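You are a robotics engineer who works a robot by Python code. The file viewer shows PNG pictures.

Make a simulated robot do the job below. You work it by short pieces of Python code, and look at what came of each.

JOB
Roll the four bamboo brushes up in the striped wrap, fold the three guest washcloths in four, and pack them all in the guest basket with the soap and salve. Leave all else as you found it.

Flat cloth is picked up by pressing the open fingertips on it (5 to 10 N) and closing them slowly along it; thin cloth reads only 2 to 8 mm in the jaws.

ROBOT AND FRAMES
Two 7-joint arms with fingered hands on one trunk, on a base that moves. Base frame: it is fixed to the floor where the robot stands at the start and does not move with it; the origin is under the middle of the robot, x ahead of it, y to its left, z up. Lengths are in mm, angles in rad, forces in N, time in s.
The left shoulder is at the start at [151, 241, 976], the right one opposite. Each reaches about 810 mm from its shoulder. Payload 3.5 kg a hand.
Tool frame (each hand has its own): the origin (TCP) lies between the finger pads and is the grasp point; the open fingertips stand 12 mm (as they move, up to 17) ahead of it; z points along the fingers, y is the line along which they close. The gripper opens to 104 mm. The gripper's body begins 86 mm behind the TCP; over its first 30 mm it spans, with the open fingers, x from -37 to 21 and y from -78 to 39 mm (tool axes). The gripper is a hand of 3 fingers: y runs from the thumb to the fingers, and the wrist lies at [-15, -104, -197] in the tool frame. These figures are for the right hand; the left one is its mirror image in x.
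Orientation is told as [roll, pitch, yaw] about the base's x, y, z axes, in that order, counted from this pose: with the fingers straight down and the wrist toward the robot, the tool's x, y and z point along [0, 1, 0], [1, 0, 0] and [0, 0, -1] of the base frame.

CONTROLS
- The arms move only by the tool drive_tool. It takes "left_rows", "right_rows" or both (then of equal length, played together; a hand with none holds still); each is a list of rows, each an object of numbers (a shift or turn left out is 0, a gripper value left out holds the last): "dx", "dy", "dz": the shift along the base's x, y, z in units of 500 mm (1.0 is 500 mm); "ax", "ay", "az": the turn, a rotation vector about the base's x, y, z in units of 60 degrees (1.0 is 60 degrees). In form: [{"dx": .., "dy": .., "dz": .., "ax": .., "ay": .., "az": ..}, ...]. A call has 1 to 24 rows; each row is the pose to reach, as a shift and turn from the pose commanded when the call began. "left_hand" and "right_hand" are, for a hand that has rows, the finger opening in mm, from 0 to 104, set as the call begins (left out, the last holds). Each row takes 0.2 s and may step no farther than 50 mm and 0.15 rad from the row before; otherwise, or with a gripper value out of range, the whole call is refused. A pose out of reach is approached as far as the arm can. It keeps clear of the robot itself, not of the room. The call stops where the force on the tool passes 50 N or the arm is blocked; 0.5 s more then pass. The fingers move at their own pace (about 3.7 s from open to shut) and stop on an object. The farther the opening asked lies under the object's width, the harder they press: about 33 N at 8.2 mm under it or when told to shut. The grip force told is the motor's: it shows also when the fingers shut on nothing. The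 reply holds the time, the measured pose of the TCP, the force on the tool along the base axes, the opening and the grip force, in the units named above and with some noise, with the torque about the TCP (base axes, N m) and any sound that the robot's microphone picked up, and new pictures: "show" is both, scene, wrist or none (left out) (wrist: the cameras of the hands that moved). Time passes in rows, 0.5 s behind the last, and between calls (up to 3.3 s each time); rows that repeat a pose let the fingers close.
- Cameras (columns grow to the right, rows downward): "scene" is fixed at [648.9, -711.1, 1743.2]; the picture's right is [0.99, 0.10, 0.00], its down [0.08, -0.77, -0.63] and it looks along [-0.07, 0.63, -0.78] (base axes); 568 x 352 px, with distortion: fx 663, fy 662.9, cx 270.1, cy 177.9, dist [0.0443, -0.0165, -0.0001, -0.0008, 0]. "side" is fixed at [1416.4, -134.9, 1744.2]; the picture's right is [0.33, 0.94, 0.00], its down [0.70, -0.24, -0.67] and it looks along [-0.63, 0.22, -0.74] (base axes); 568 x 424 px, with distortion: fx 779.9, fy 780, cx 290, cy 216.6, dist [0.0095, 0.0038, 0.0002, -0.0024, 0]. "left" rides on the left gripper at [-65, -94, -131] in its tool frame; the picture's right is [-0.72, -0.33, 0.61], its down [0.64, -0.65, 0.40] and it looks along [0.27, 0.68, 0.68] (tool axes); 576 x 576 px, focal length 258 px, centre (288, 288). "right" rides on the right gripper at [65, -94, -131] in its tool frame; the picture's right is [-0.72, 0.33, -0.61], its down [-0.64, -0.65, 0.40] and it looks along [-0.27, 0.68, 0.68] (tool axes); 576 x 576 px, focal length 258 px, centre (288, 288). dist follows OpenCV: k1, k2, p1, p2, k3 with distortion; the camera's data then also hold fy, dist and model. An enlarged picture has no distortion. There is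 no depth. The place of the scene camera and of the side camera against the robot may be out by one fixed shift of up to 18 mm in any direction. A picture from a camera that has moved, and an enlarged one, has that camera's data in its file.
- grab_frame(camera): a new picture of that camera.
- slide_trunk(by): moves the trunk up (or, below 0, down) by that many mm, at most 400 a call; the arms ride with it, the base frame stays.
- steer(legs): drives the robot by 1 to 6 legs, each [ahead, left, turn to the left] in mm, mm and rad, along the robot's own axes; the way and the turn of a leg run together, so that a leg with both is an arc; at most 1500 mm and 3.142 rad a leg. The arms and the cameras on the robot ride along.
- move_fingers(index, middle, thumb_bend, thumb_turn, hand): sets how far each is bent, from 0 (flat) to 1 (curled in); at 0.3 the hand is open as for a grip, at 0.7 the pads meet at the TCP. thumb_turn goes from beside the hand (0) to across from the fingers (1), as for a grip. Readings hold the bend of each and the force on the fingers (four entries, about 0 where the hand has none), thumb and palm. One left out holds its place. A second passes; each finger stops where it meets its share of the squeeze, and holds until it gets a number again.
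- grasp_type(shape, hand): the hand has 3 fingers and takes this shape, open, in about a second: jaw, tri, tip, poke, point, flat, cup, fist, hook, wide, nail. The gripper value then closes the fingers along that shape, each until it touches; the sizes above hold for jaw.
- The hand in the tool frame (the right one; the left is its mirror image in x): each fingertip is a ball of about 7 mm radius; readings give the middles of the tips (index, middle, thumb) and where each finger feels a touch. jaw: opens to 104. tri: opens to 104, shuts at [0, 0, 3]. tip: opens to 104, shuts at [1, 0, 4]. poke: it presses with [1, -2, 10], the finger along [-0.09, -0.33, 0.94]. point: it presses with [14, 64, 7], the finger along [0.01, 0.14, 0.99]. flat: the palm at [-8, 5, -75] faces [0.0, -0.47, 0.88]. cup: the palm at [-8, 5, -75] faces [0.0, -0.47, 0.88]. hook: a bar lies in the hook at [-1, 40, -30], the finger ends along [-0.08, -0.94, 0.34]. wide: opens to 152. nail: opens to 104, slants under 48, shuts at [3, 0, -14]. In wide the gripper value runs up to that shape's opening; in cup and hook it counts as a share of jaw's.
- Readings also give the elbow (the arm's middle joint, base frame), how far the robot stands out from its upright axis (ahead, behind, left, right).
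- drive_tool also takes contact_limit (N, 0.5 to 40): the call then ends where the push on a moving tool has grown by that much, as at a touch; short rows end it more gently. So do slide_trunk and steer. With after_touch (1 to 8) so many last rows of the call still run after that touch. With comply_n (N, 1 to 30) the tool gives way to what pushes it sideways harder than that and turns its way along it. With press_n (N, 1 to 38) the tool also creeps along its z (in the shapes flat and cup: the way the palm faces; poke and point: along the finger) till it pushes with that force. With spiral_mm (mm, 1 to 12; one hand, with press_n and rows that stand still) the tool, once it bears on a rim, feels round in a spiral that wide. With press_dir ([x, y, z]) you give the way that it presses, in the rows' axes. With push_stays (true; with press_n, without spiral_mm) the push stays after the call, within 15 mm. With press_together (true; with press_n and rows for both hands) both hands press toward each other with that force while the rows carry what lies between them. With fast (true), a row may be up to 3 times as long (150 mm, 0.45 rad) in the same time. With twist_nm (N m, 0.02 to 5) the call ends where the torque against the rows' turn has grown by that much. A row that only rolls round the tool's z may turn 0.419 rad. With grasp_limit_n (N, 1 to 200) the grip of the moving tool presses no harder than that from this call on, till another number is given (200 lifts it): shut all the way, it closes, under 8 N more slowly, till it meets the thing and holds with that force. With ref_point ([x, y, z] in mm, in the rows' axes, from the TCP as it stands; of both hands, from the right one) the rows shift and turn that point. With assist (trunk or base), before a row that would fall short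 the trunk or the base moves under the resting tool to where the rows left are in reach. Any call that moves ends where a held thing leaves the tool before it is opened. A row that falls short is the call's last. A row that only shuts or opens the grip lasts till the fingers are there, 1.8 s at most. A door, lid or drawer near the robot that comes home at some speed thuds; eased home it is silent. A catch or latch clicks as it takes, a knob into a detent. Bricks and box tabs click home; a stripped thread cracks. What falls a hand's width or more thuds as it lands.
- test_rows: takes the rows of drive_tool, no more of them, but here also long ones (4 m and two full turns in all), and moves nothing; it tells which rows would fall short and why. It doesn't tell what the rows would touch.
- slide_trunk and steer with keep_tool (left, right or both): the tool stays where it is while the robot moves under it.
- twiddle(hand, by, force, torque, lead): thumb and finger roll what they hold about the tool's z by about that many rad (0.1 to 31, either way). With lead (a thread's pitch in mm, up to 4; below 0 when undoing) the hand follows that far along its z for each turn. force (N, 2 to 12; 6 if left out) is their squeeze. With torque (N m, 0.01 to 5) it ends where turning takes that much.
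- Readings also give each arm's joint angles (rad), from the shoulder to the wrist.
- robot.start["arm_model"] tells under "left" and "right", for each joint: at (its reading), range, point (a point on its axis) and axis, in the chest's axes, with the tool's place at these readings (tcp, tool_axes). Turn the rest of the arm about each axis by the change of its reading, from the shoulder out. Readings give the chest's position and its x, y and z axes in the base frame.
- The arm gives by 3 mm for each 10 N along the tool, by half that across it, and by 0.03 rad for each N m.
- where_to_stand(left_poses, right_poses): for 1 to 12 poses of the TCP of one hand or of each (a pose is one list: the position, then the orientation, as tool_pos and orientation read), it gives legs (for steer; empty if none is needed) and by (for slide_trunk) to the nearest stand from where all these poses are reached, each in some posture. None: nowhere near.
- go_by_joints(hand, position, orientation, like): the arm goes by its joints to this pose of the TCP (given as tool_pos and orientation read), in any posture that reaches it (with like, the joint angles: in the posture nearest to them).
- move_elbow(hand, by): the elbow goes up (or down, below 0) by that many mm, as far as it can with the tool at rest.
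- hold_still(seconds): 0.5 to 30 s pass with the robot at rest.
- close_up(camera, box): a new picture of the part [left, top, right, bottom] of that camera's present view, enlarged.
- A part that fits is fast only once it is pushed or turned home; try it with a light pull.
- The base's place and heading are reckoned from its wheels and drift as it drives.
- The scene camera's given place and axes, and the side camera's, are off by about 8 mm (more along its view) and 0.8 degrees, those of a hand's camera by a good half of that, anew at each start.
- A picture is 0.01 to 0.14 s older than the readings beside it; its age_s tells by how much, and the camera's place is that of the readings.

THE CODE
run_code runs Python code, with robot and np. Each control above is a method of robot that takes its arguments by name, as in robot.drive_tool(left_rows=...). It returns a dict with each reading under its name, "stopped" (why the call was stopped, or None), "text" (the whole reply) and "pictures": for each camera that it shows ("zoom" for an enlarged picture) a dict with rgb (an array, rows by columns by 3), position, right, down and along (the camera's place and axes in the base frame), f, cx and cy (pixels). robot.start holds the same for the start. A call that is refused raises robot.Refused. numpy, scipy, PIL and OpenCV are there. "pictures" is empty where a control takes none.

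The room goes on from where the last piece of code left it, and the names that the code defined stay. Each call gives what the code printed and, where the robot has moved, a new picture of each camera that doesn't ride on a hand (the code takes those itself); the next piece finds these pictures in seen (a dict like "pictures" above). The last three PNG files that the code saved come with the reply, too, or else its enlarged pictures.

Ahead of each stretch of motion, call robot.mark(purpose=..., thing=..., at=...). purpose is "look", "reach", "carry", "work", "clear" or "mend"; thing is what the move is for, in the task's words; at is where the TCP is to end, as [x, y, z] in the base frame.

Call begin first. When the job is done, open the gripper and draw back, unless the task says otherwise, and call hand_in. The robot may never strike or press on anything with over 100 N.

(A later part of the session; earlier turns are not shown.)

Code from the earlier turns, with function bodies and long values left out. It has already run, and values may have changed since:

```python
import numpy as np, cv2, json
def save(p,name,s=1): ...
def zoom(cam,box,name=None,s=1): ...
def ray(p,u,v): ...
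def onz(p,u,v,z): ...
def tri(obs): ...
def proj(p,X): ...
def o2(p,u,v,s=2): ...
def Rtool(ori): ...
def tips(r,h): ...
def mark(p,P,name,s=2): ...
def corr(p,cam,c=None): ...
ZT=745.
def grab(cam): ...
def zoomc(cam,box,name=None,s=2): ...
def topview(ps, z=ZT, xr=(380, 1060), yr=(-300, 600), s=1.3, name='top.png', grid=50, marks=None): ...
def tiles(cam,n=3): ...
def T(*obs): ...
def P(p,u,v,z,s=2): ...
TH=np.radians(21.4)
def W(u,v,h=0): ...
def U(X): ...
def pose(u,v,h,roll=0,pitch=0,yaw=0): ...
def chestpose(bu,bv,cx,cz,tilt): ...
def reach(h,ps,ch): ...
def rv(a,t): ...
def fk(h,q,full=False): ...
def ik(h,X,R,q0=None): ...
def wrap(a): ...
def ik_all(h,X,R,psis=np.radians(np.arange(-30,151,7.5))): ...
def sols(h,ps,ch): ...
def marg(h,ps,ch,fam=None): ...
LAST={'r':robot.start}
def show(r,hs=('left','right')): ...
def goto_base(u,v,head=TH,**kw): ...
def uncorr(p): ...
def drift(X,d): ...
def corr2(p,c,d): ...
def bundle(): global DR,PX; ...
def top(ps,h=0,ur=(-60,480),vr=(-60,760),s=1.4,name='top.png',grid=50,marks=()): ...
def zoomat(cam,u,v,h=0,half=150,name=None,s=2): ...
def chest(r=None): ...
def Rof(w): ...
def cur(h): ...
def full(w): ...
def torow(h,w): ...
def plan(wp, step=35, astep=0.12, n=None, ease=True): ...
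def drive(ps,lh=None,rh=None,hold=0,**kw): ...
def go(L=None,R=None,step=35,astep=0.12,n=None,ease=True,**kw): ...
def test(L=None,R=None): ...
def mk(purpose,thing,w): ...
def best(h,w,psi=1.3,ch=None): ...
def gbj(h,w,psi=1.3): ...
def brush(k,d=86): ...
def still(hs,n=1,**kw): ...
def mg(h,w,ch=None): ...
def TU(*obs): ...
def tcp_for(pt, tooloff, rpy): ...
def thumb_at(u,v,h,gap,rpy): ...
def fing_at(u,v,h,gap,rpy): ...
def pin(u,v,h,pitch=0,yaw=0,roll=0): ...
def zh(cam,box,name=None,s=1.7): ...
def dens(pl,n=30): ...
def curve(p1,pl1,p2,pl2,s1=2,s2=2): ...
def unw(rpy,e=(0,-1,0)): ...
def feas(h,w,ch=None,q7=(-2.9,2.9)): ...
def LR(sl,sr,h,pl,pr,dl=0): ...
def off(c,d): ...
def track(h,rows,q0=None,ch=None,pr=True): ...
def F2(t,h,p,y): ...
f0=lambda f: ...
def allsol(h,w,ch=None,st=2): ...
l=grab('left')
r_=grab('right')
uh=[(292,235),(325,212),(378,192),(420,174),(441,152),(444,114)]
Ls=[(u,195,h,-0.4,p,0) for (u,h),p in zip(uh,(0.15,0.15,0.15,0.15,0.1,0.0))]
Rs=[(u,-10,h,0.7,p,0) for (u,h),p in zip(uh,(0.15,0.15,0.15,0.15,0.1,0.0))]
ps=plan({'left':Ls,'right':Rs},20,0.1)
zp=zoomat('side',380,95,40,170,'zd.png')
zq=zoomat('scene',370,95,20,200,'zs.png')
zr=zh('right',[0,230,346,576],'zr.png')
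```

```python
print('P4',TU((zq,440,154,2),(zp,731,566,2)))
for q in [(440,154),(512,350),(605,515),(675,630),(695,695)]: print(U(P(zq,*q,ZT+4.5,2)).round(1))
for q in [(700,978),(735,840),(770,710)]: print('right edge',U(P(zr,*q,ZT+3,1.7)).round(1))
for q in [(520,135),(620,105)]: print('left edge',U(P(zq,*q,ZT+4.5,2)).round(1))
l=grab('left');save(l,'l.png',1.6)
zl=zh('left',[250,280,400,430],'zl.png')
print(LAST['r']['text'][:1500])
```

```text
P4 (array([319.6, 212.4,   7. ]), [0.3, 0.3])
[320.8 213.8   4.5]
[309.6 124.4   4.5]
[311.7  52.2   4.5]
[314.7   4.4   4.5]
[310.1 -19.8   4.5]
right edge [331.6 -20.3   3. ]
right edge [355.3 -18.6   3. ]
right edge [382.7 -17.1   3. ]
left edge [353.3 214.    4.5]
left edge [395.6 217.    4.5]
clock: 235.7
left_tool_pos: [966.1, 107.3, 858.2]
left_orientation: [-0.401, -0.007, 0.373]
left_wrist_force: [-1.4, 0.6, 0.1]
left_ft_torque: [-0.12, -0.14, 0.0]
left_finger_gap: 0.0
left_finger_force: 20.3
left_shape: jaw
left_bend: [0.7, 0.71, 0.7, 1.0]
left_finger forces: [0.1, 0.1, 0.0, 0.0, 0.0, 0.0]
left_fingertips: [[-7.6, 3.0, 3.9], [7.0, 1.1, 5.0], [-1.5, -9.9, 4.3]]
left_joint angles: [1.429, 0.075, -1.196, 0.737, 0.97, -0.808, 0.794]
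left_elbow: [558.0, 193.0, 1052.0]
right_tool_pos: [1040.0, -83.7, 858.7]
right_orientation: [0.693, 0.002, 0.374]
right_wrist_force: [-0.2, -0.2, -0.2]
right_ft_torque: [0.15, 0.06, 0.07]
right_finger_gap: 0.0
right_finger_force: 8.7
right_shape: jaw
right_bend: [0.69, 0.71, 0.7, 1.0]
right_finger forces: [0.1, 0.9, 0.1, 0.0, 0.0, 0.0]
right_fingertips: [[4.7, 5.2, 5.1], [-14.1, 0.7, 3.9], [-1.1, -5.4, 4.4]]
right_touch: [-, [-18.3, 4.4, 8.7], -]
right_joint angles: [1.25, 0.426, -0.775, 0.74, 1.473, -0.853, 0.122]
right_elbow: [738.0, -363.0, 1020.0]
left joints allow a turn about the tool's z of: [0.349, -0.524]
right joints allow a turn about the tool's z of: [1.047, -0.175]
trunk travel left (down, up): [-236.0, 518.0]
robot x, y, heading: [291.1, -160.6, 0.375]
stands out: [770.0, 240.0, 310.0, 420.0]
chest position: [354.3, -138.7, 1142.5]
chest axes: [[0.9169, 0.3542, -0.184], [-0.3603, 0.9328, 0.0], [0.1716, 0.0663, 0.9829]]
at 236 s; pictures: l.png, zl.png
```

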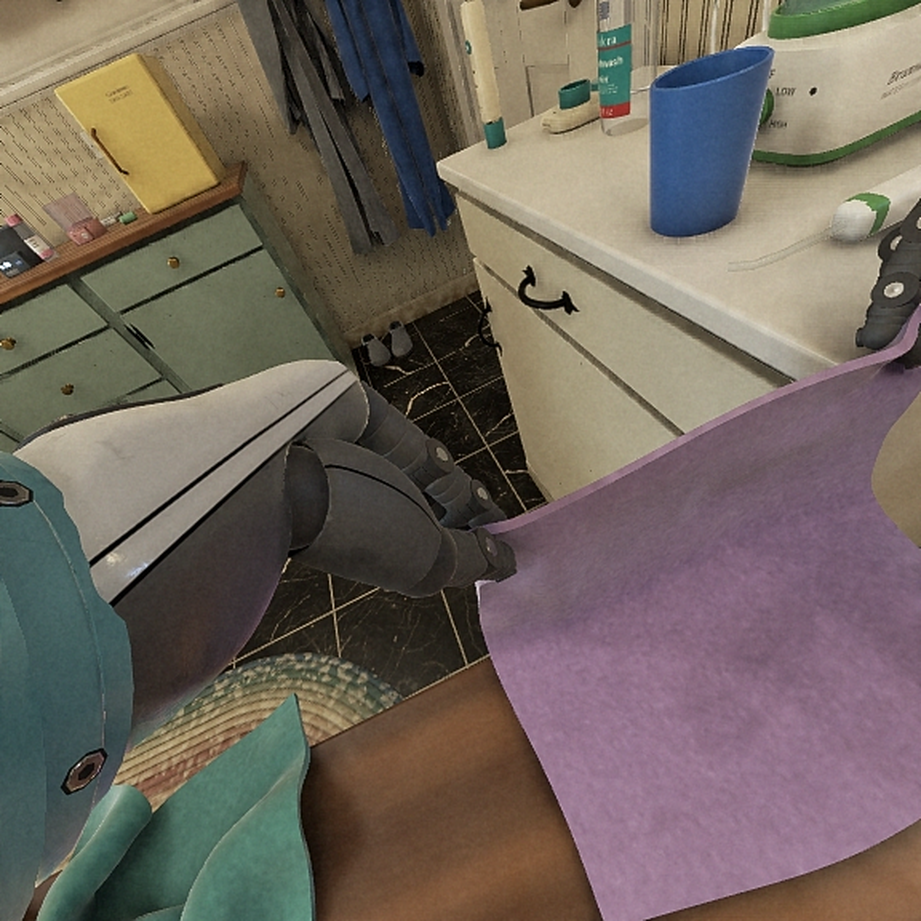

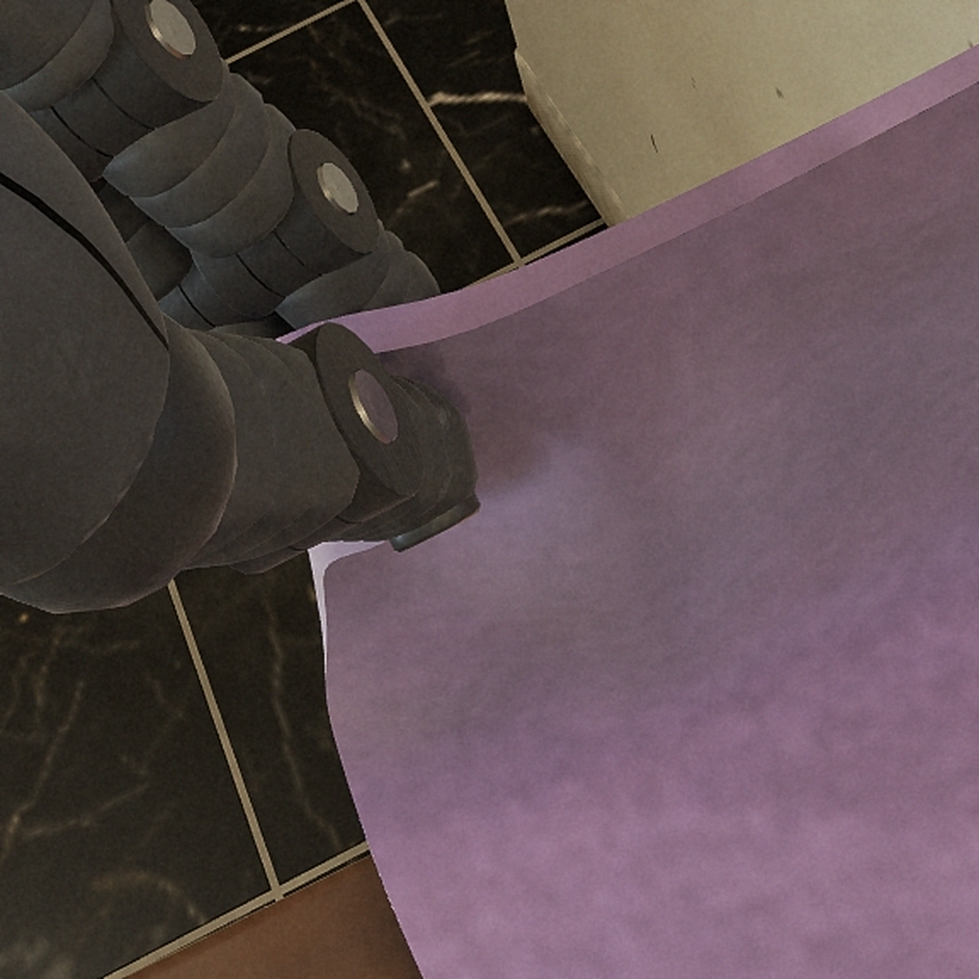

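```python
S=[(88,104,-0.12),(56,78,-0.32),(25,47,-0.52),(3,28,-0.65)]
Ls=[(330+s,195.5,h,-0.38,p,0) for s,h,p in S]; Rs=[(324+s*1.04,-9,h,0.65,p,0.0) for s,h,p in S]
ps=plan({'left':Ls,'right':Rs},[20,20,18,12],0.1)
for h in ps: o=track(h,ps[h],pr=False); print(len(o),max(x[2] for x in o),[float(x[3][5]) for x in o],o[-1])
test(L=Ls,R=Rs)
```

```text
10 0.21 [-0.83, -0.84, -0.82, -0.79, -0.77, -0.76, -0.75, -0.76, -0.76, -0.77] (68, np.float64(0.78), np.float64(0.08), array([ 0.9 ,  0.38, -1.35,  1.49, -0.64, -0.77,  1.92]))
10 0.29 [-0.79, -0.73, -0.63, -0.52, -0.41, -0.3, -0.21, -0.25, -0.31, -0.39] (30, np.float64(0.8), np.float64(0.12), array([ 0.36,  0.4 , -0.21,  1.42,  1.74, -0.39, -0.85]))
every row is in reach
left fingertips at the last pose, as now bent (base frame): [[868.0, 62.0, 775.0], [864.0, 74.0, 768.0], [857.0, 62.0, 764.0]]
right fingertips at the last pose, as now bent (base frame): [[931.0, -116.0, 776.0], [940.0, -127.0, 766.0], [928.0, -124.0, 767.0]]
at 236 s; pictures: scene, side
```

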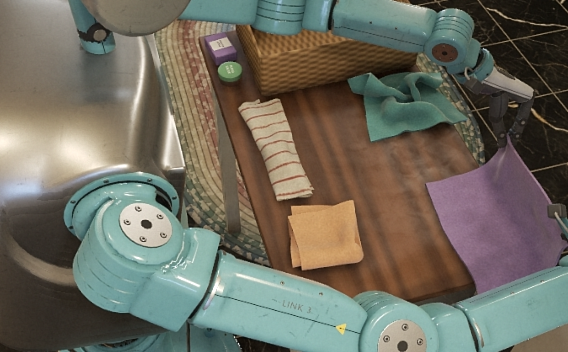

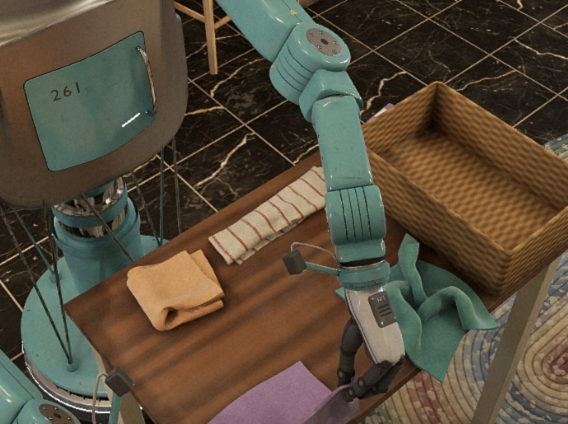

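```python
Rs=[(324+s*1.04,-9,h,0.75,p,y) for (s,h,p),y in zip(S,(0.03,0.1,0.17,0.22))]
ps=plan({'left':Ls,'right':Rs},[20,20,18,12],0.1)
o=track('right',ps['right'],pr=False); print(len(o),max(x[2] for x in o),[float(x[3][5]) for x in o],o[-1])
mk('work','purple guest washcloth',Rs[-1][:3])
r=drive(ps)
zq=zoomat('scene',370,95,20,200,'zs.png')
zr=zh('right',[30,200,330,500],'zr.png')
zl=zh('left',[230,200,530,500],'zl.png')
```

```text
10 0.21 [-0.78, -0.72, -0.65, -0.59, -0.62, -0.67, -0.75, -0.77, -0.8, -0.82] (30, np.float64(0.81), np.float64(0.08), array([ 0.55,  0.41, -0.21,  1.08,  2.05, -0.82, -1.13]))
t 238.6 stopped: None 
  left uvh [332.4 196.   28.7] rpy [-0.38 -0.64  0.01] F [-0.6  3.  -1.6] gap 0.0 grip 20.0 q [ 0.78  0.35 -1.18  1.5  -0.64 -0.71  1.76] elb [-20. 506. 157.]
  right uvh [326.9  -8.9  28.2] rpy [ 0.76 -0.65  0.22] F [ 0.  -0.2 -1.6] gap 0.0 grip 8.9 q [ 0.55  0.42 -0.23  1.08  2.07 -0.81 -1.13] elb [ -71. -171.  143.]
   ["left joints allow a turn about the tool's z of: [5.585, -1.92]", "right joints allow a turn about the tool's z of: [0.349, -0.524]"]
at 239 s; pictures: scene, side, zs.png, zr.png, zl.png
```

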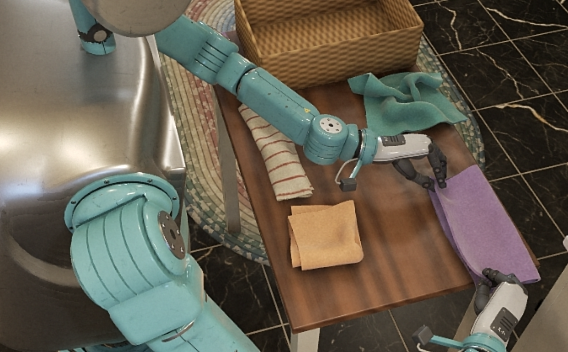

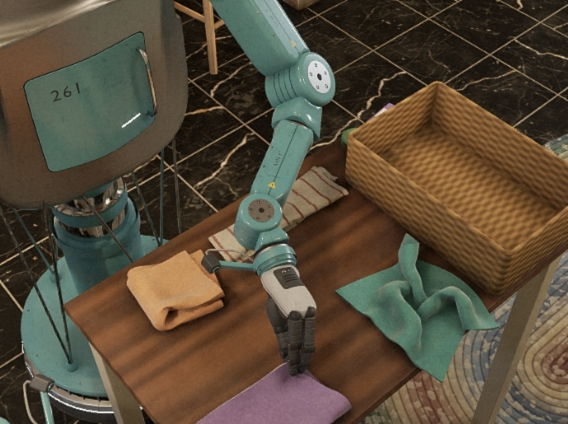

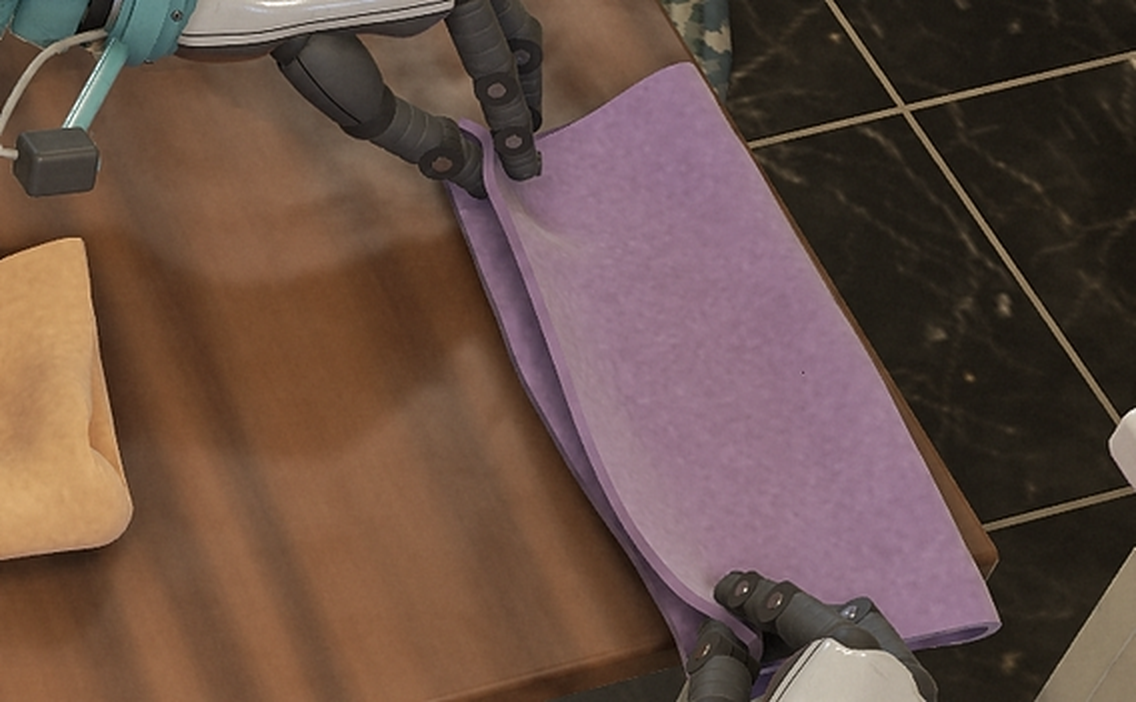

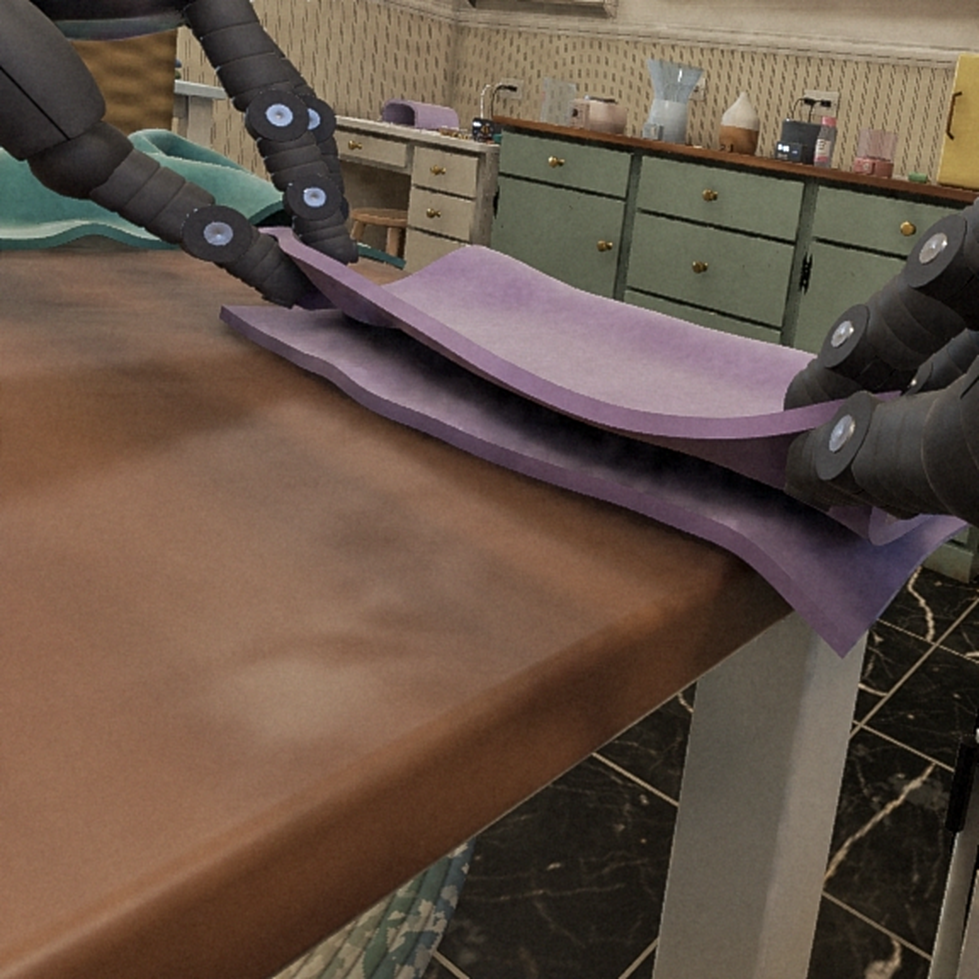

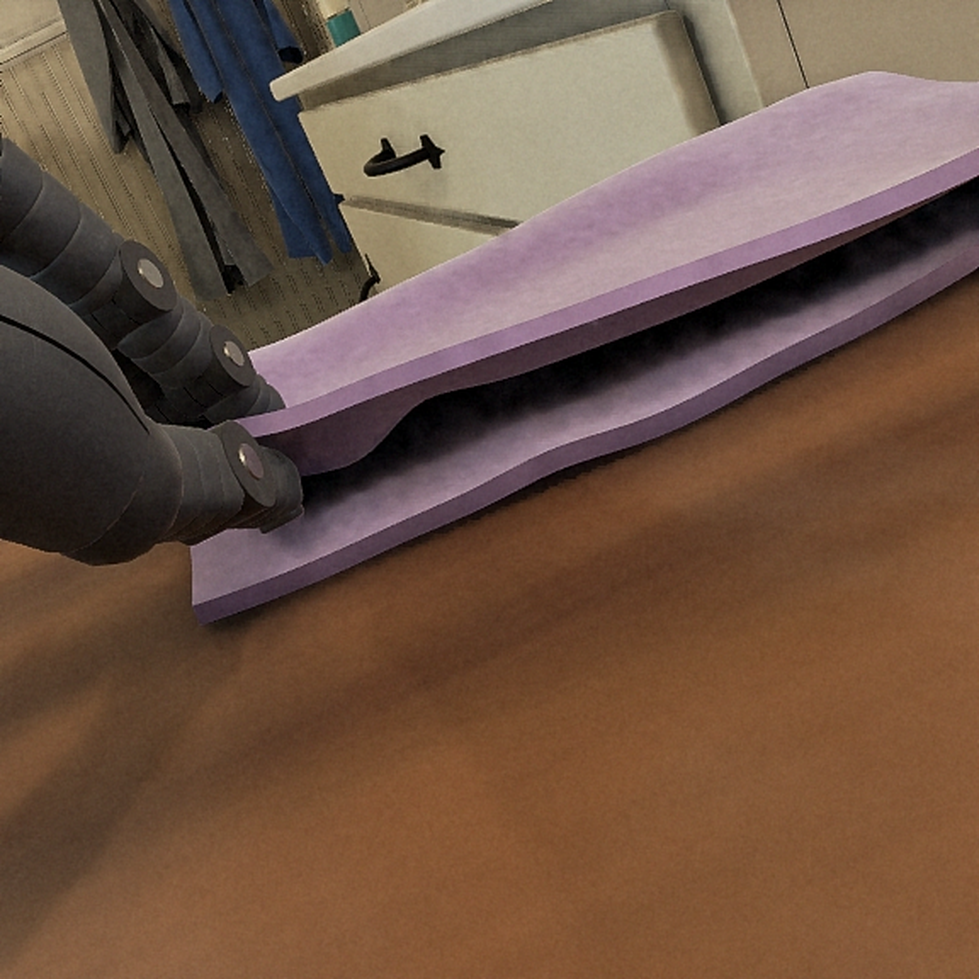

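```python
for bu in (-282,-240):
  ch=chestpose(bu,191,65,1143,.185)
  for roll in (-0.3,-0.5,-0.7,-0.9):
    Y=1.57
    pp=[thumb_at(362,-50,-42,70,(roll,-0.85,Y)),thumb_at(362,-12,-42,70,(roll,-0.85,Y)),(362,-10,20,roll,-0.85,Y),(365,80,92,roll,-0.1,Y),(368,180,32,roll,0.6,Y),(368,220,50,roll,0.45,Y)]
    print(bu,roll,[f0(feas('right',p,ch)) for p in pp])
```

```text
-282 -0.3 [None, None, None, (0.88, 82, -0.88, -1.37), None, None]
-282 -0.5 [None, None, None, (0.99, 82, -0.65, -1.29), (0.29, 90, -1.01, -0.92), (0.28, 90, -0.93, -0.9)]
-282 -0.7 [None, None, (0.19, -30, -1.46, -2.55), (1.06, 82, -0.45, -1.16), (0.43, 82, -1.0, -0.82), (0.41, 82, -0.91, -0.77)]
-282 -0.9 [None, (0.3, -22, -1.34, -2.7), (0.48, -15, -1.33, -2.52), (0.96, 60, -0.52, -1.23), (0.53, 82, -0.92, -0.75), (0.5, 82, -0.83, -0.66)]
-240 -0.3 [None, None, None, (1.02, 82, -0.81, -1.19), (0.29, 90, -1.16, -0.82), (0.29, 90, -1.08, -0.81)]
-240 -0.5 [None, (0.2, -30, -1.55, -2.45), (0.53, 7, -1.48, -2.23), (0.99, 60, -0.9, -1.13), (0.43, 82, -1.16, -0.73), (0.41, 90, -1.01, -0.65)]
-240 -0.7 [(0.55, 0, -1.43, -2.44), (0.61, 7, -1.29, -2.4), (0.7, 15, -1.26, -2.29), (0.85, 45, -0.91, -1.22), (0.52, 82, -1.1, -0.66), (0.5, 82, -1.01, -0.6)]
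-240 -0.9 [(0.47, -15, -1.4, -2.53), (0.47, -7, -1.27, -2.52), (0.57, 7, -1.17, -2.43), (0.76, 30, -0.88, -1.45), (0.6, 82, -1.03, -0.63), (0.56, 82, -0.95, -0.53)]
at 239 s; pictures: none, as the robot has not moved
```

```python
cl=cur('left');cr=cur('right')
Lr=[off(cl,d) for d in [(0,0,0),(0,0,1),(-1,1,3),(-7,4,4),(-16,9,6),(-28,18,12)]]
Rr=[off(cr,d) for d in [(0,0,0),(0,0,1),(-1,-1,2),(-6,-6,2),(-13,-14,2),(-22,-26,4)]]
import copy
def plan_from(starts,wp,step,astep,ease=False):
    global cur
    oc=cur; cur=lambda h:np.array(starts[h],float)
    try: return plan(wp,step,astep,None,ease)
    finally: cur=oc
p2=plan_from({'left':Lr[-1],'right':Rr[-1]},{'left':[(270,245,75,-0.38,-0.5,0),(200,330,125,-0.35,-0.3,0),(150,385,140,-0.3,-0.2,0)],'right':[(300,-58,34,0.5,-0.66,0.45),(300,-72,28,0.0,-0.72,1.0),(305,-72,10,-0.6,-0.85,1.57)]},36,0.14)
ps={'left':np.vstack([Lr,p2['left']]),'right':np.vstack([Rr,p2['right']])}
for h in ps: o=track(h,ps[h],pr=False); print(len(o),max(x[2] for x in o),[float(x[3][5]) for x in o],o[-1])
print([ (U(W(*w[:3])+Rof(w)@np.array([0,45,4]))).round(0) for w in ps['right'][5:]])
```

```text
none [150.  385.  140.   -0.3  -0.2   0. ]
14 0.22 [-0.73, -0.73, -0.73, -0.75, -0.76, -0.79, -0.9, -0.96, -1.02, -1.06, -1.1, -1.12, -1.14, -1.16] (68, np.float64(0.01), np.float64(0.12), array([ 0.48,  1.06, -0.62,  2.51,  0.39, -1.16,  1.25]))
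15 0.27 [-0.82, -0.82, -0.82, -0.83, -0.84, -0.87, -0.92, -0.97, -1.02, -1.08, -1.14, -1.18, -1.23, -1.31, -1.47] (22, np.float64(0.5), np.float64(0.27), array([ 0.77,  0.42, -0.07,  0.53,  2.05, -1.47, -2.36]))
[array([341., -24.,  57.]), array([336., -35.,  58.]), array([332., -40.,  59.]), array([330., -42.,  58.]), array([326., -43.,  57.]), array([322., -42.,  55.]), array([317., -40.,  53.]), array([313., -39.,  50.]), array([310., -39.,  46.]), array([307., -40.,  42.])]
at 239 s; pictures: none, as the robot has not moved
```

```python
p2=plan_from({'left':Lr[-1],'right':Rr[-1]},{'left':[(272,245,70,-0.38,-0.5,0),(235,320,115,-0.3,-0.3,0),(210,385,135,-0.15,-0.15,0)],'right':[(300,-58,34,0.5,-0.66,0.45),(300,-70,26,0.0,-0.72,1.0),(305,-68,8,-0.6,-0.85,1.57)]},36,0.14)
ps={'left':np.vstack([Lr,p2['left']]),'right':np.vstack([Rr,p2['right']])}
o=track('left',ps['left'],pr=False); print(o[-1])
mk('clear','purple guest washcloth',ps['right'][-1][:3])
r=drive({h:ps[h][:6] for h in ps},lh=18,rh=18) if False else None
r=drive(ps,lh=20,rh=22)
mk('reach','purple guest washcloth',(355,-68,8))
r=goto_base(-232,191); show(r)
x,y,hd=r['robot x, y, heading']; print(U([x,y,0]),hd-TH)
zq=zoomat('scene',370,95,20,200,'zs.png')
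zr=zh('right',[60,130,420,490],'zr.png')
zl=zh('left',[100,150,500,550],'zl.png')
```

```text
(60, np.float64(0.19), np.float64(0.06), array([ 0.69,  0.88, -0.67,  2.32,  0.48, -1.4 ,  1.04]))
t 242.8 stopped: None 
  left uvh [209.9 385.3 134.8] rpy [-0.15 -0.15 -0.  ] F [0.  0.3 0.5] gap 21.8 grip 0.2 q [ 1.06  1.05 -1.12  2.32  0.52 -1.25  1.3 ] elb [-52. 678. 293.]
  right uvh [304.8 -67.9   8. ] rpy [-0.61 -0.85  1.58] F [-0.2 -1.5 -0.8] gap 21.4 grip 0.1 q [ 0.76  0.42 -0.1   0.53  2.09 -1.46 -2.38] elb [ -21. -172.  177.]
   ["left joints allow a turn about the tool's z of: [4.014, -1.745]", "right joints allow a turn about the tool's z of: [2.094, -0.175]"]
t 244.0 stopped: None 
  left uvh [258.5 384.7 134.2] rpy [-0.15 -0.15 -0.01] F [-0.6  1.7 -0.3] gap 21.8 grip 0.2 q [ 1.06  1.05 -1.12  2.32  0.51 -1.25  1.3 ] elb [ -4. 677. 293.]
  right uvh [352.9 -68.1   7.2] rpy [-0.61 -0.85  1.57] F [-0.2 -0.5 -1.4] gap 21.4 grip 0.2 q [ 0.76  0.42 -0.1   0.53  2.09 -1.46 -2.38] elb [  26. -172.  177.]
[-234.49  186.84 -745.  ] -0.007500459926786496
at 244 s; pictures: scene, side, zs.png, zr.png, zl.png
```

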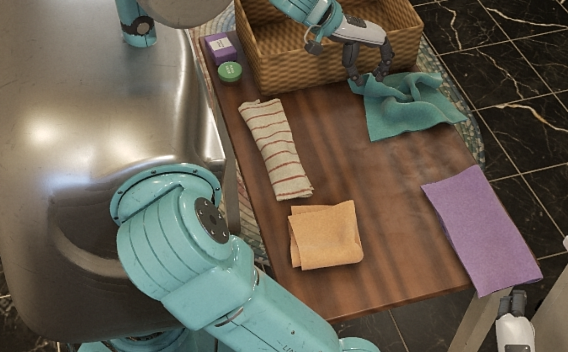

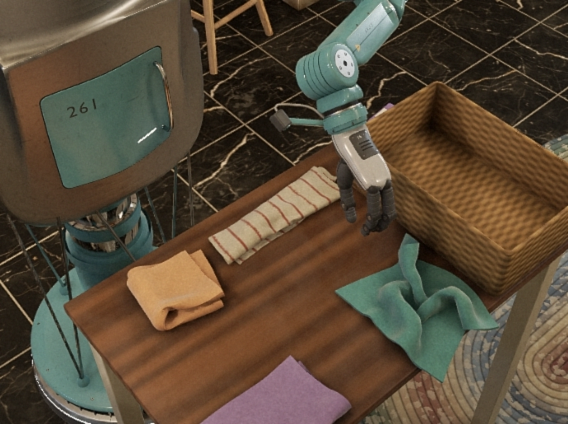

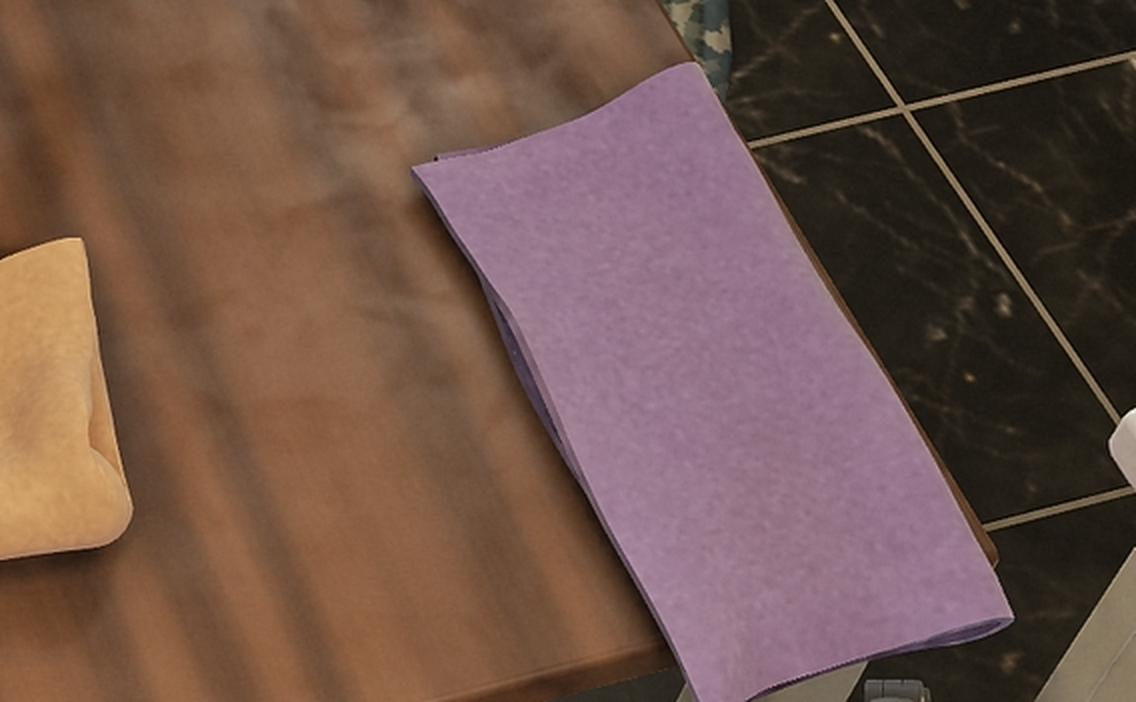

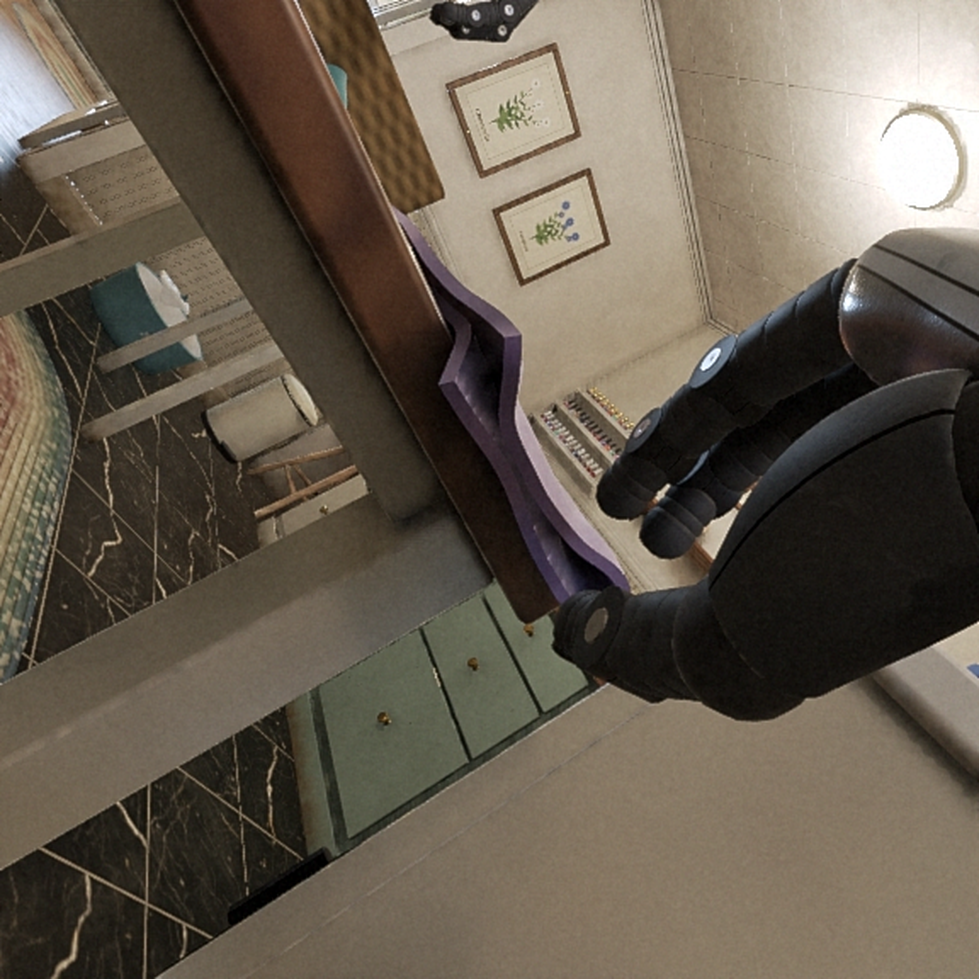

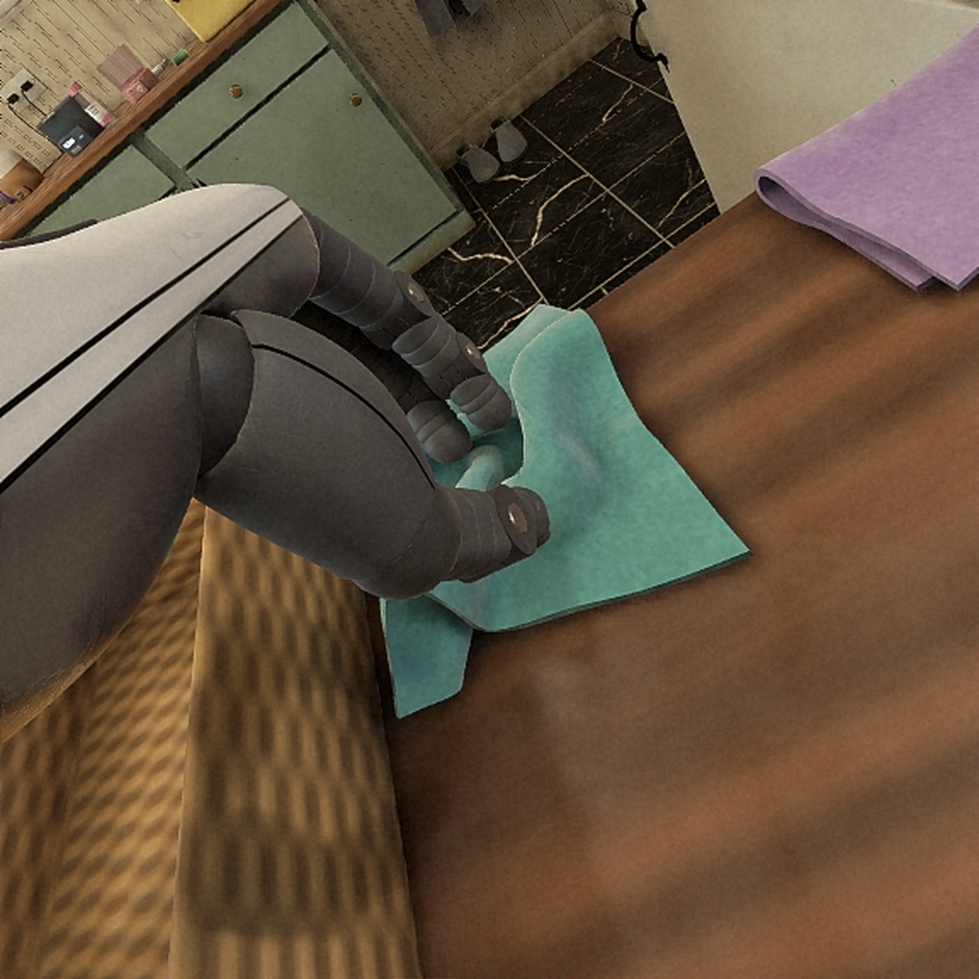

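```python
zs2=zoomat('scene',370,-10,0,90,'zs.png')
zz=zh('right',[190,220,330,360],'zr.png')
mark(zs2,tips(LAST['r'],'right'),'m.png')
print('left end: upper corner',TU((zq,412,167,2),(zl,960,288,1.7)),'lower',TU((zq,437,155,2),(zl,917,287,1.7)),'spine',TU((zq,697,65,2),(zl,758,178,1.7)))
```

```text
left end: upper corner (array([306.7, 208.8,   7.6]), [0.1, 0.1]) lower (array([321. , 215.3,   2.4]), [0.4, 0.4]) spine (array([423.9, 217.5,  17.7]), [0.5, 0.5])
at 244 s; pictures: zs.png, zr.png, m.png
```

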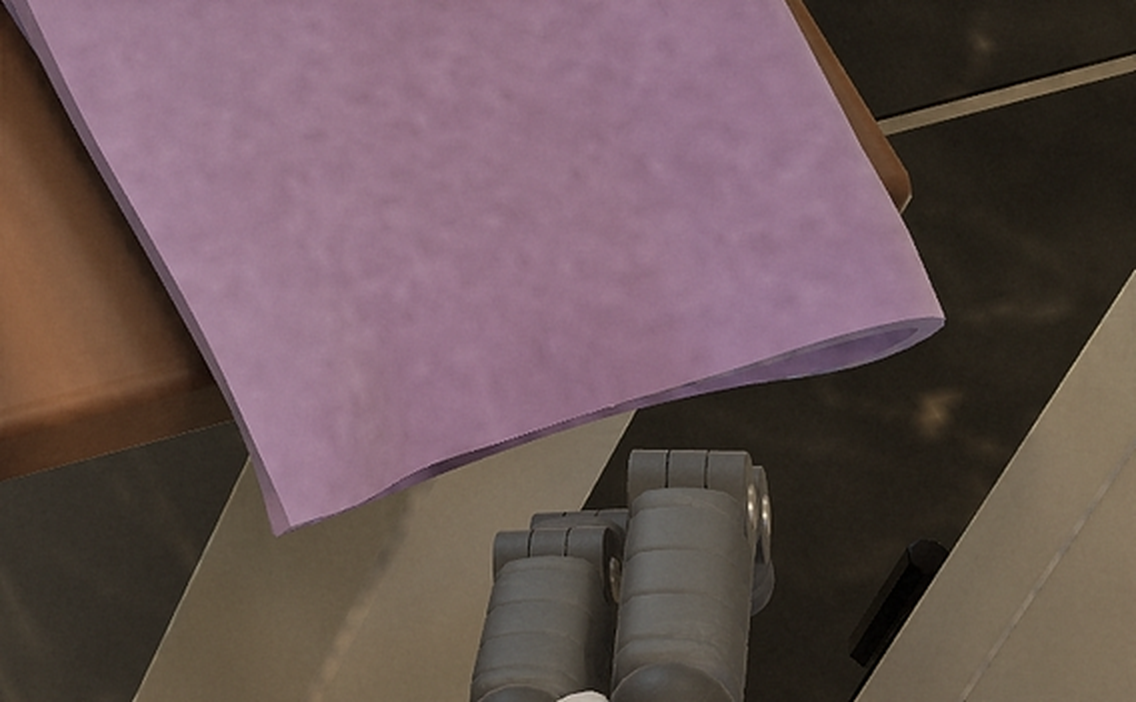

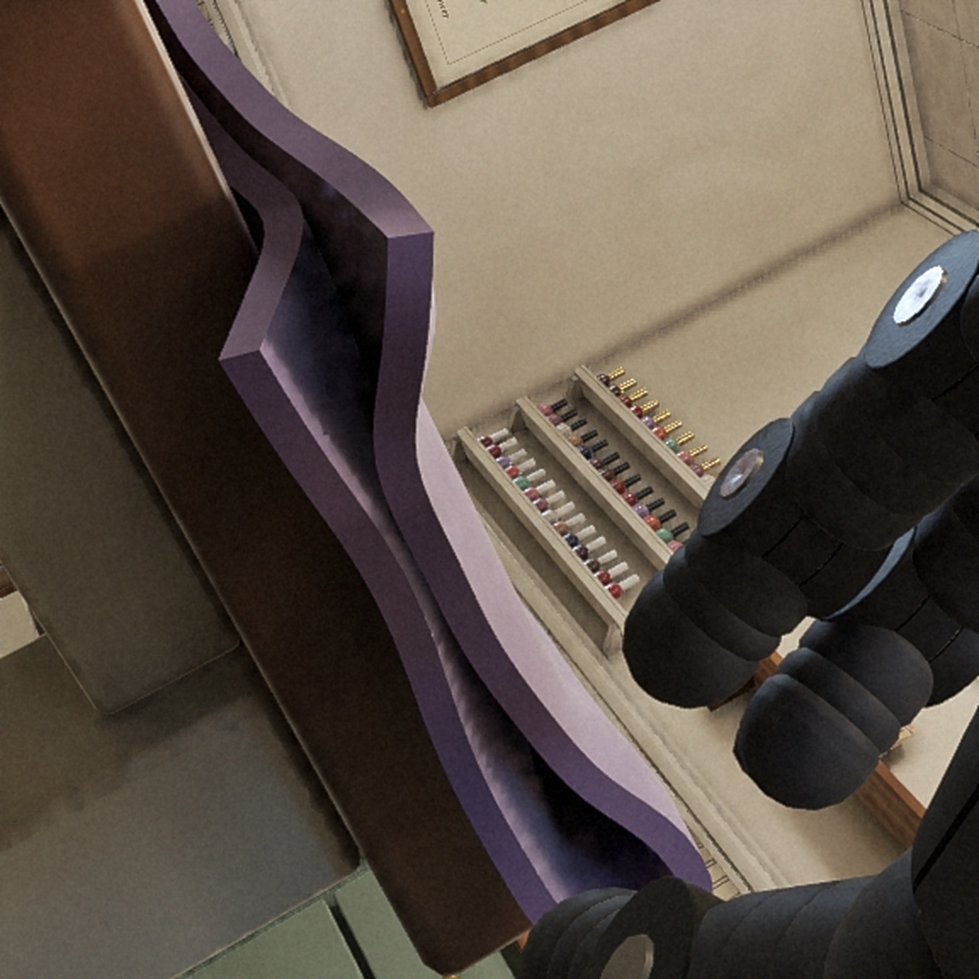

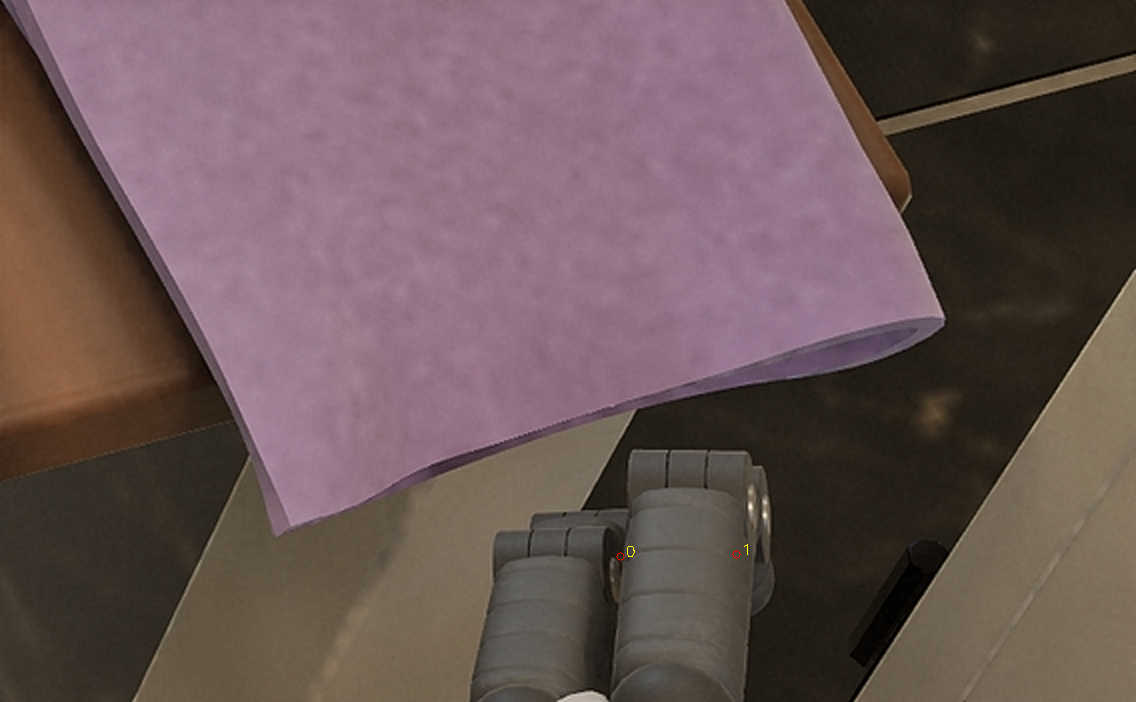

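```python
print('upper corner',TU((zs2,290,527,2),(zz,433,232,1.7)),'lower',TU((zs2,277,535,2),(zz,220,358,1.7)))
print('lower rim',curve(zz,[(220,358),(290,470),(350,570),(400,660),(460,800),(530,920)],zs2,[(277,535),(380,500),(430,478),(520,445),(620,413),(720,390),(800,378),(880,362),(944,322)],1.7,2))
print('upper rim',curve(zz,[(433,232),(425,380),(420,480),(465,580),(520,680),(600,780),(700,850)],zs2,[(290,527),(380,492),(425,465),(520,435),(620,404),(720,378),(800,352),(880,328),(944,320)],1.7,2))
print('table edge',U(P(zs2,100,395,ZT+0.5,2)),U(P(zs2,905,185,ZT+0.5,2)))
```

```text
upper corner (array([307.3, -30.5,  10.3]), [0.2, 0.2]) lower (array([314.6, -21.5, -11.9]), [0.2, 0.2])
lower rim [[314.6 -21.5 -11.9   0.4]
 [329.8 -21.2 -10.7   0.1]
 [345.8 -19.4  -9.5   0.1]
 [361.2 -18.4  -8.9   0.1]
 [385.8 -17.5  -9.7   0.1]
 [408.3 -20.1  -8.7   0.2]]
upper rim [[307.6 -30.4  10.3   0.1]
 [324.2 -26.6   4.9   0.1]
 [337.8 -22.    1.    0.1]
 [352.9 -21.5   1.2   0.1]
 [370.4 -21.2   2.4   0.1]
 [389.9 -22.8   6.4   0.1]
 [408.3 -25.2  14.6   0.1]]
table edge [293.39   3.21   0.5 ] [434.67   3.5    0.5 ]
at 244 s; pictures: none, as the robot has not moved
```

```python
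o=(-0.6,-0.85,1.57)
print([U(t).round(1) for t in tips(LAST['r'],'right')])
pts=[(354,-76,-11,27),(355,-70,-16,32),(356,-62,-21,38),(357,-52,-25,44),(358,-41,-28,49),(359,-30,-30,55),(360,-20,-30,60),(360,-12,-30,62),(360,-10,-27,62)]
rows1=[thumb_at(u,v,h,g,o) for u,v,h,g in pts]
print([U(W(*w[:3])+Rof(w)@np.array([6,p[3]/2+7,4])).round(0) for w,p in zip(rows1,pts)])
path=[(-9.5,-20),(-9.5,-12),(-9.5,-5),(-9.5,1),(-9,6),(-8.5,9),(-7.5,11),(-6.5,12),(-6,12.5),(-6,13),(-6,13),(-6,13),(-6,13)]
rows2=[thumb_at(360,v,h,max(4,62-5.6*(k+1)),o) for k,(v,h) in enumerate(path)]
print([f0(feas('right',w)) for w in (rows1[4],rows1[-1],rows2[-1])])
mk('reach','purple guest washcloth',rows2[-1][:3])
r=drive({'right':rows1},rh=62)
if not r['stopped']:
    r=drive({'right':rows2},rh=0,grasp_limit_n=15)
zz=zh('right',[180,200,420,440],'zr.png')
zs2=zoomat('scene',370,-10,0,90,'zs.png')
```

```text
[array([350.3, -51.3,  16.7]), array([364.3, -58.2,  22.6]), array([353.9, -79.5,  -8.3])]
[array([350., -45.,  18.]), array([351., -36.,  16.]), array([352., -24.,  16.]), array([353., -10.,  16.]), array([354.,   5.,  17.]), array([355.,  20.,  20.]), array([356.,  33.,  23.]), array([356.,  42.,  25.]), array([356.,  44.,  28.])]
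[(0.62, 22, -1.35, -2.34), (0.72, 22, -1.25, -2.28), (0.75, 22, -1.25, -2.21)]
t 246.0 stopped: None 
  right uvh [357.9  14.7   4.3] rpy [-0.61 -0.85  1.57] F [-0.6 -1.5 -1.4] gap 62.1 grip 0.0 q [ 0.64  0.3  -0.11  0.82  2.02 -1.26 -2.28] elb [   4. -139.  146.]
   ["right joints allow a turn about the tool's z of: [2.094, -1.222]"]
t 249.1 stopped: None 
  right uvh [359.2  -1.3  21.7] rpy [-0.6  -0.85  1.56] F [-0.5 -0.7 -1. ] gap 0.0 grip 15.2 q [ 0.63  0.34 -0.1   0.88  2.02 -1.26 -2.2 ] elb [   0. -150.  148.]
   ["right joints allow a turn about the tool's z of: [1.92, -1.396]"]
at 249 s; pictures: scene, side, zr.png, zs.png
```

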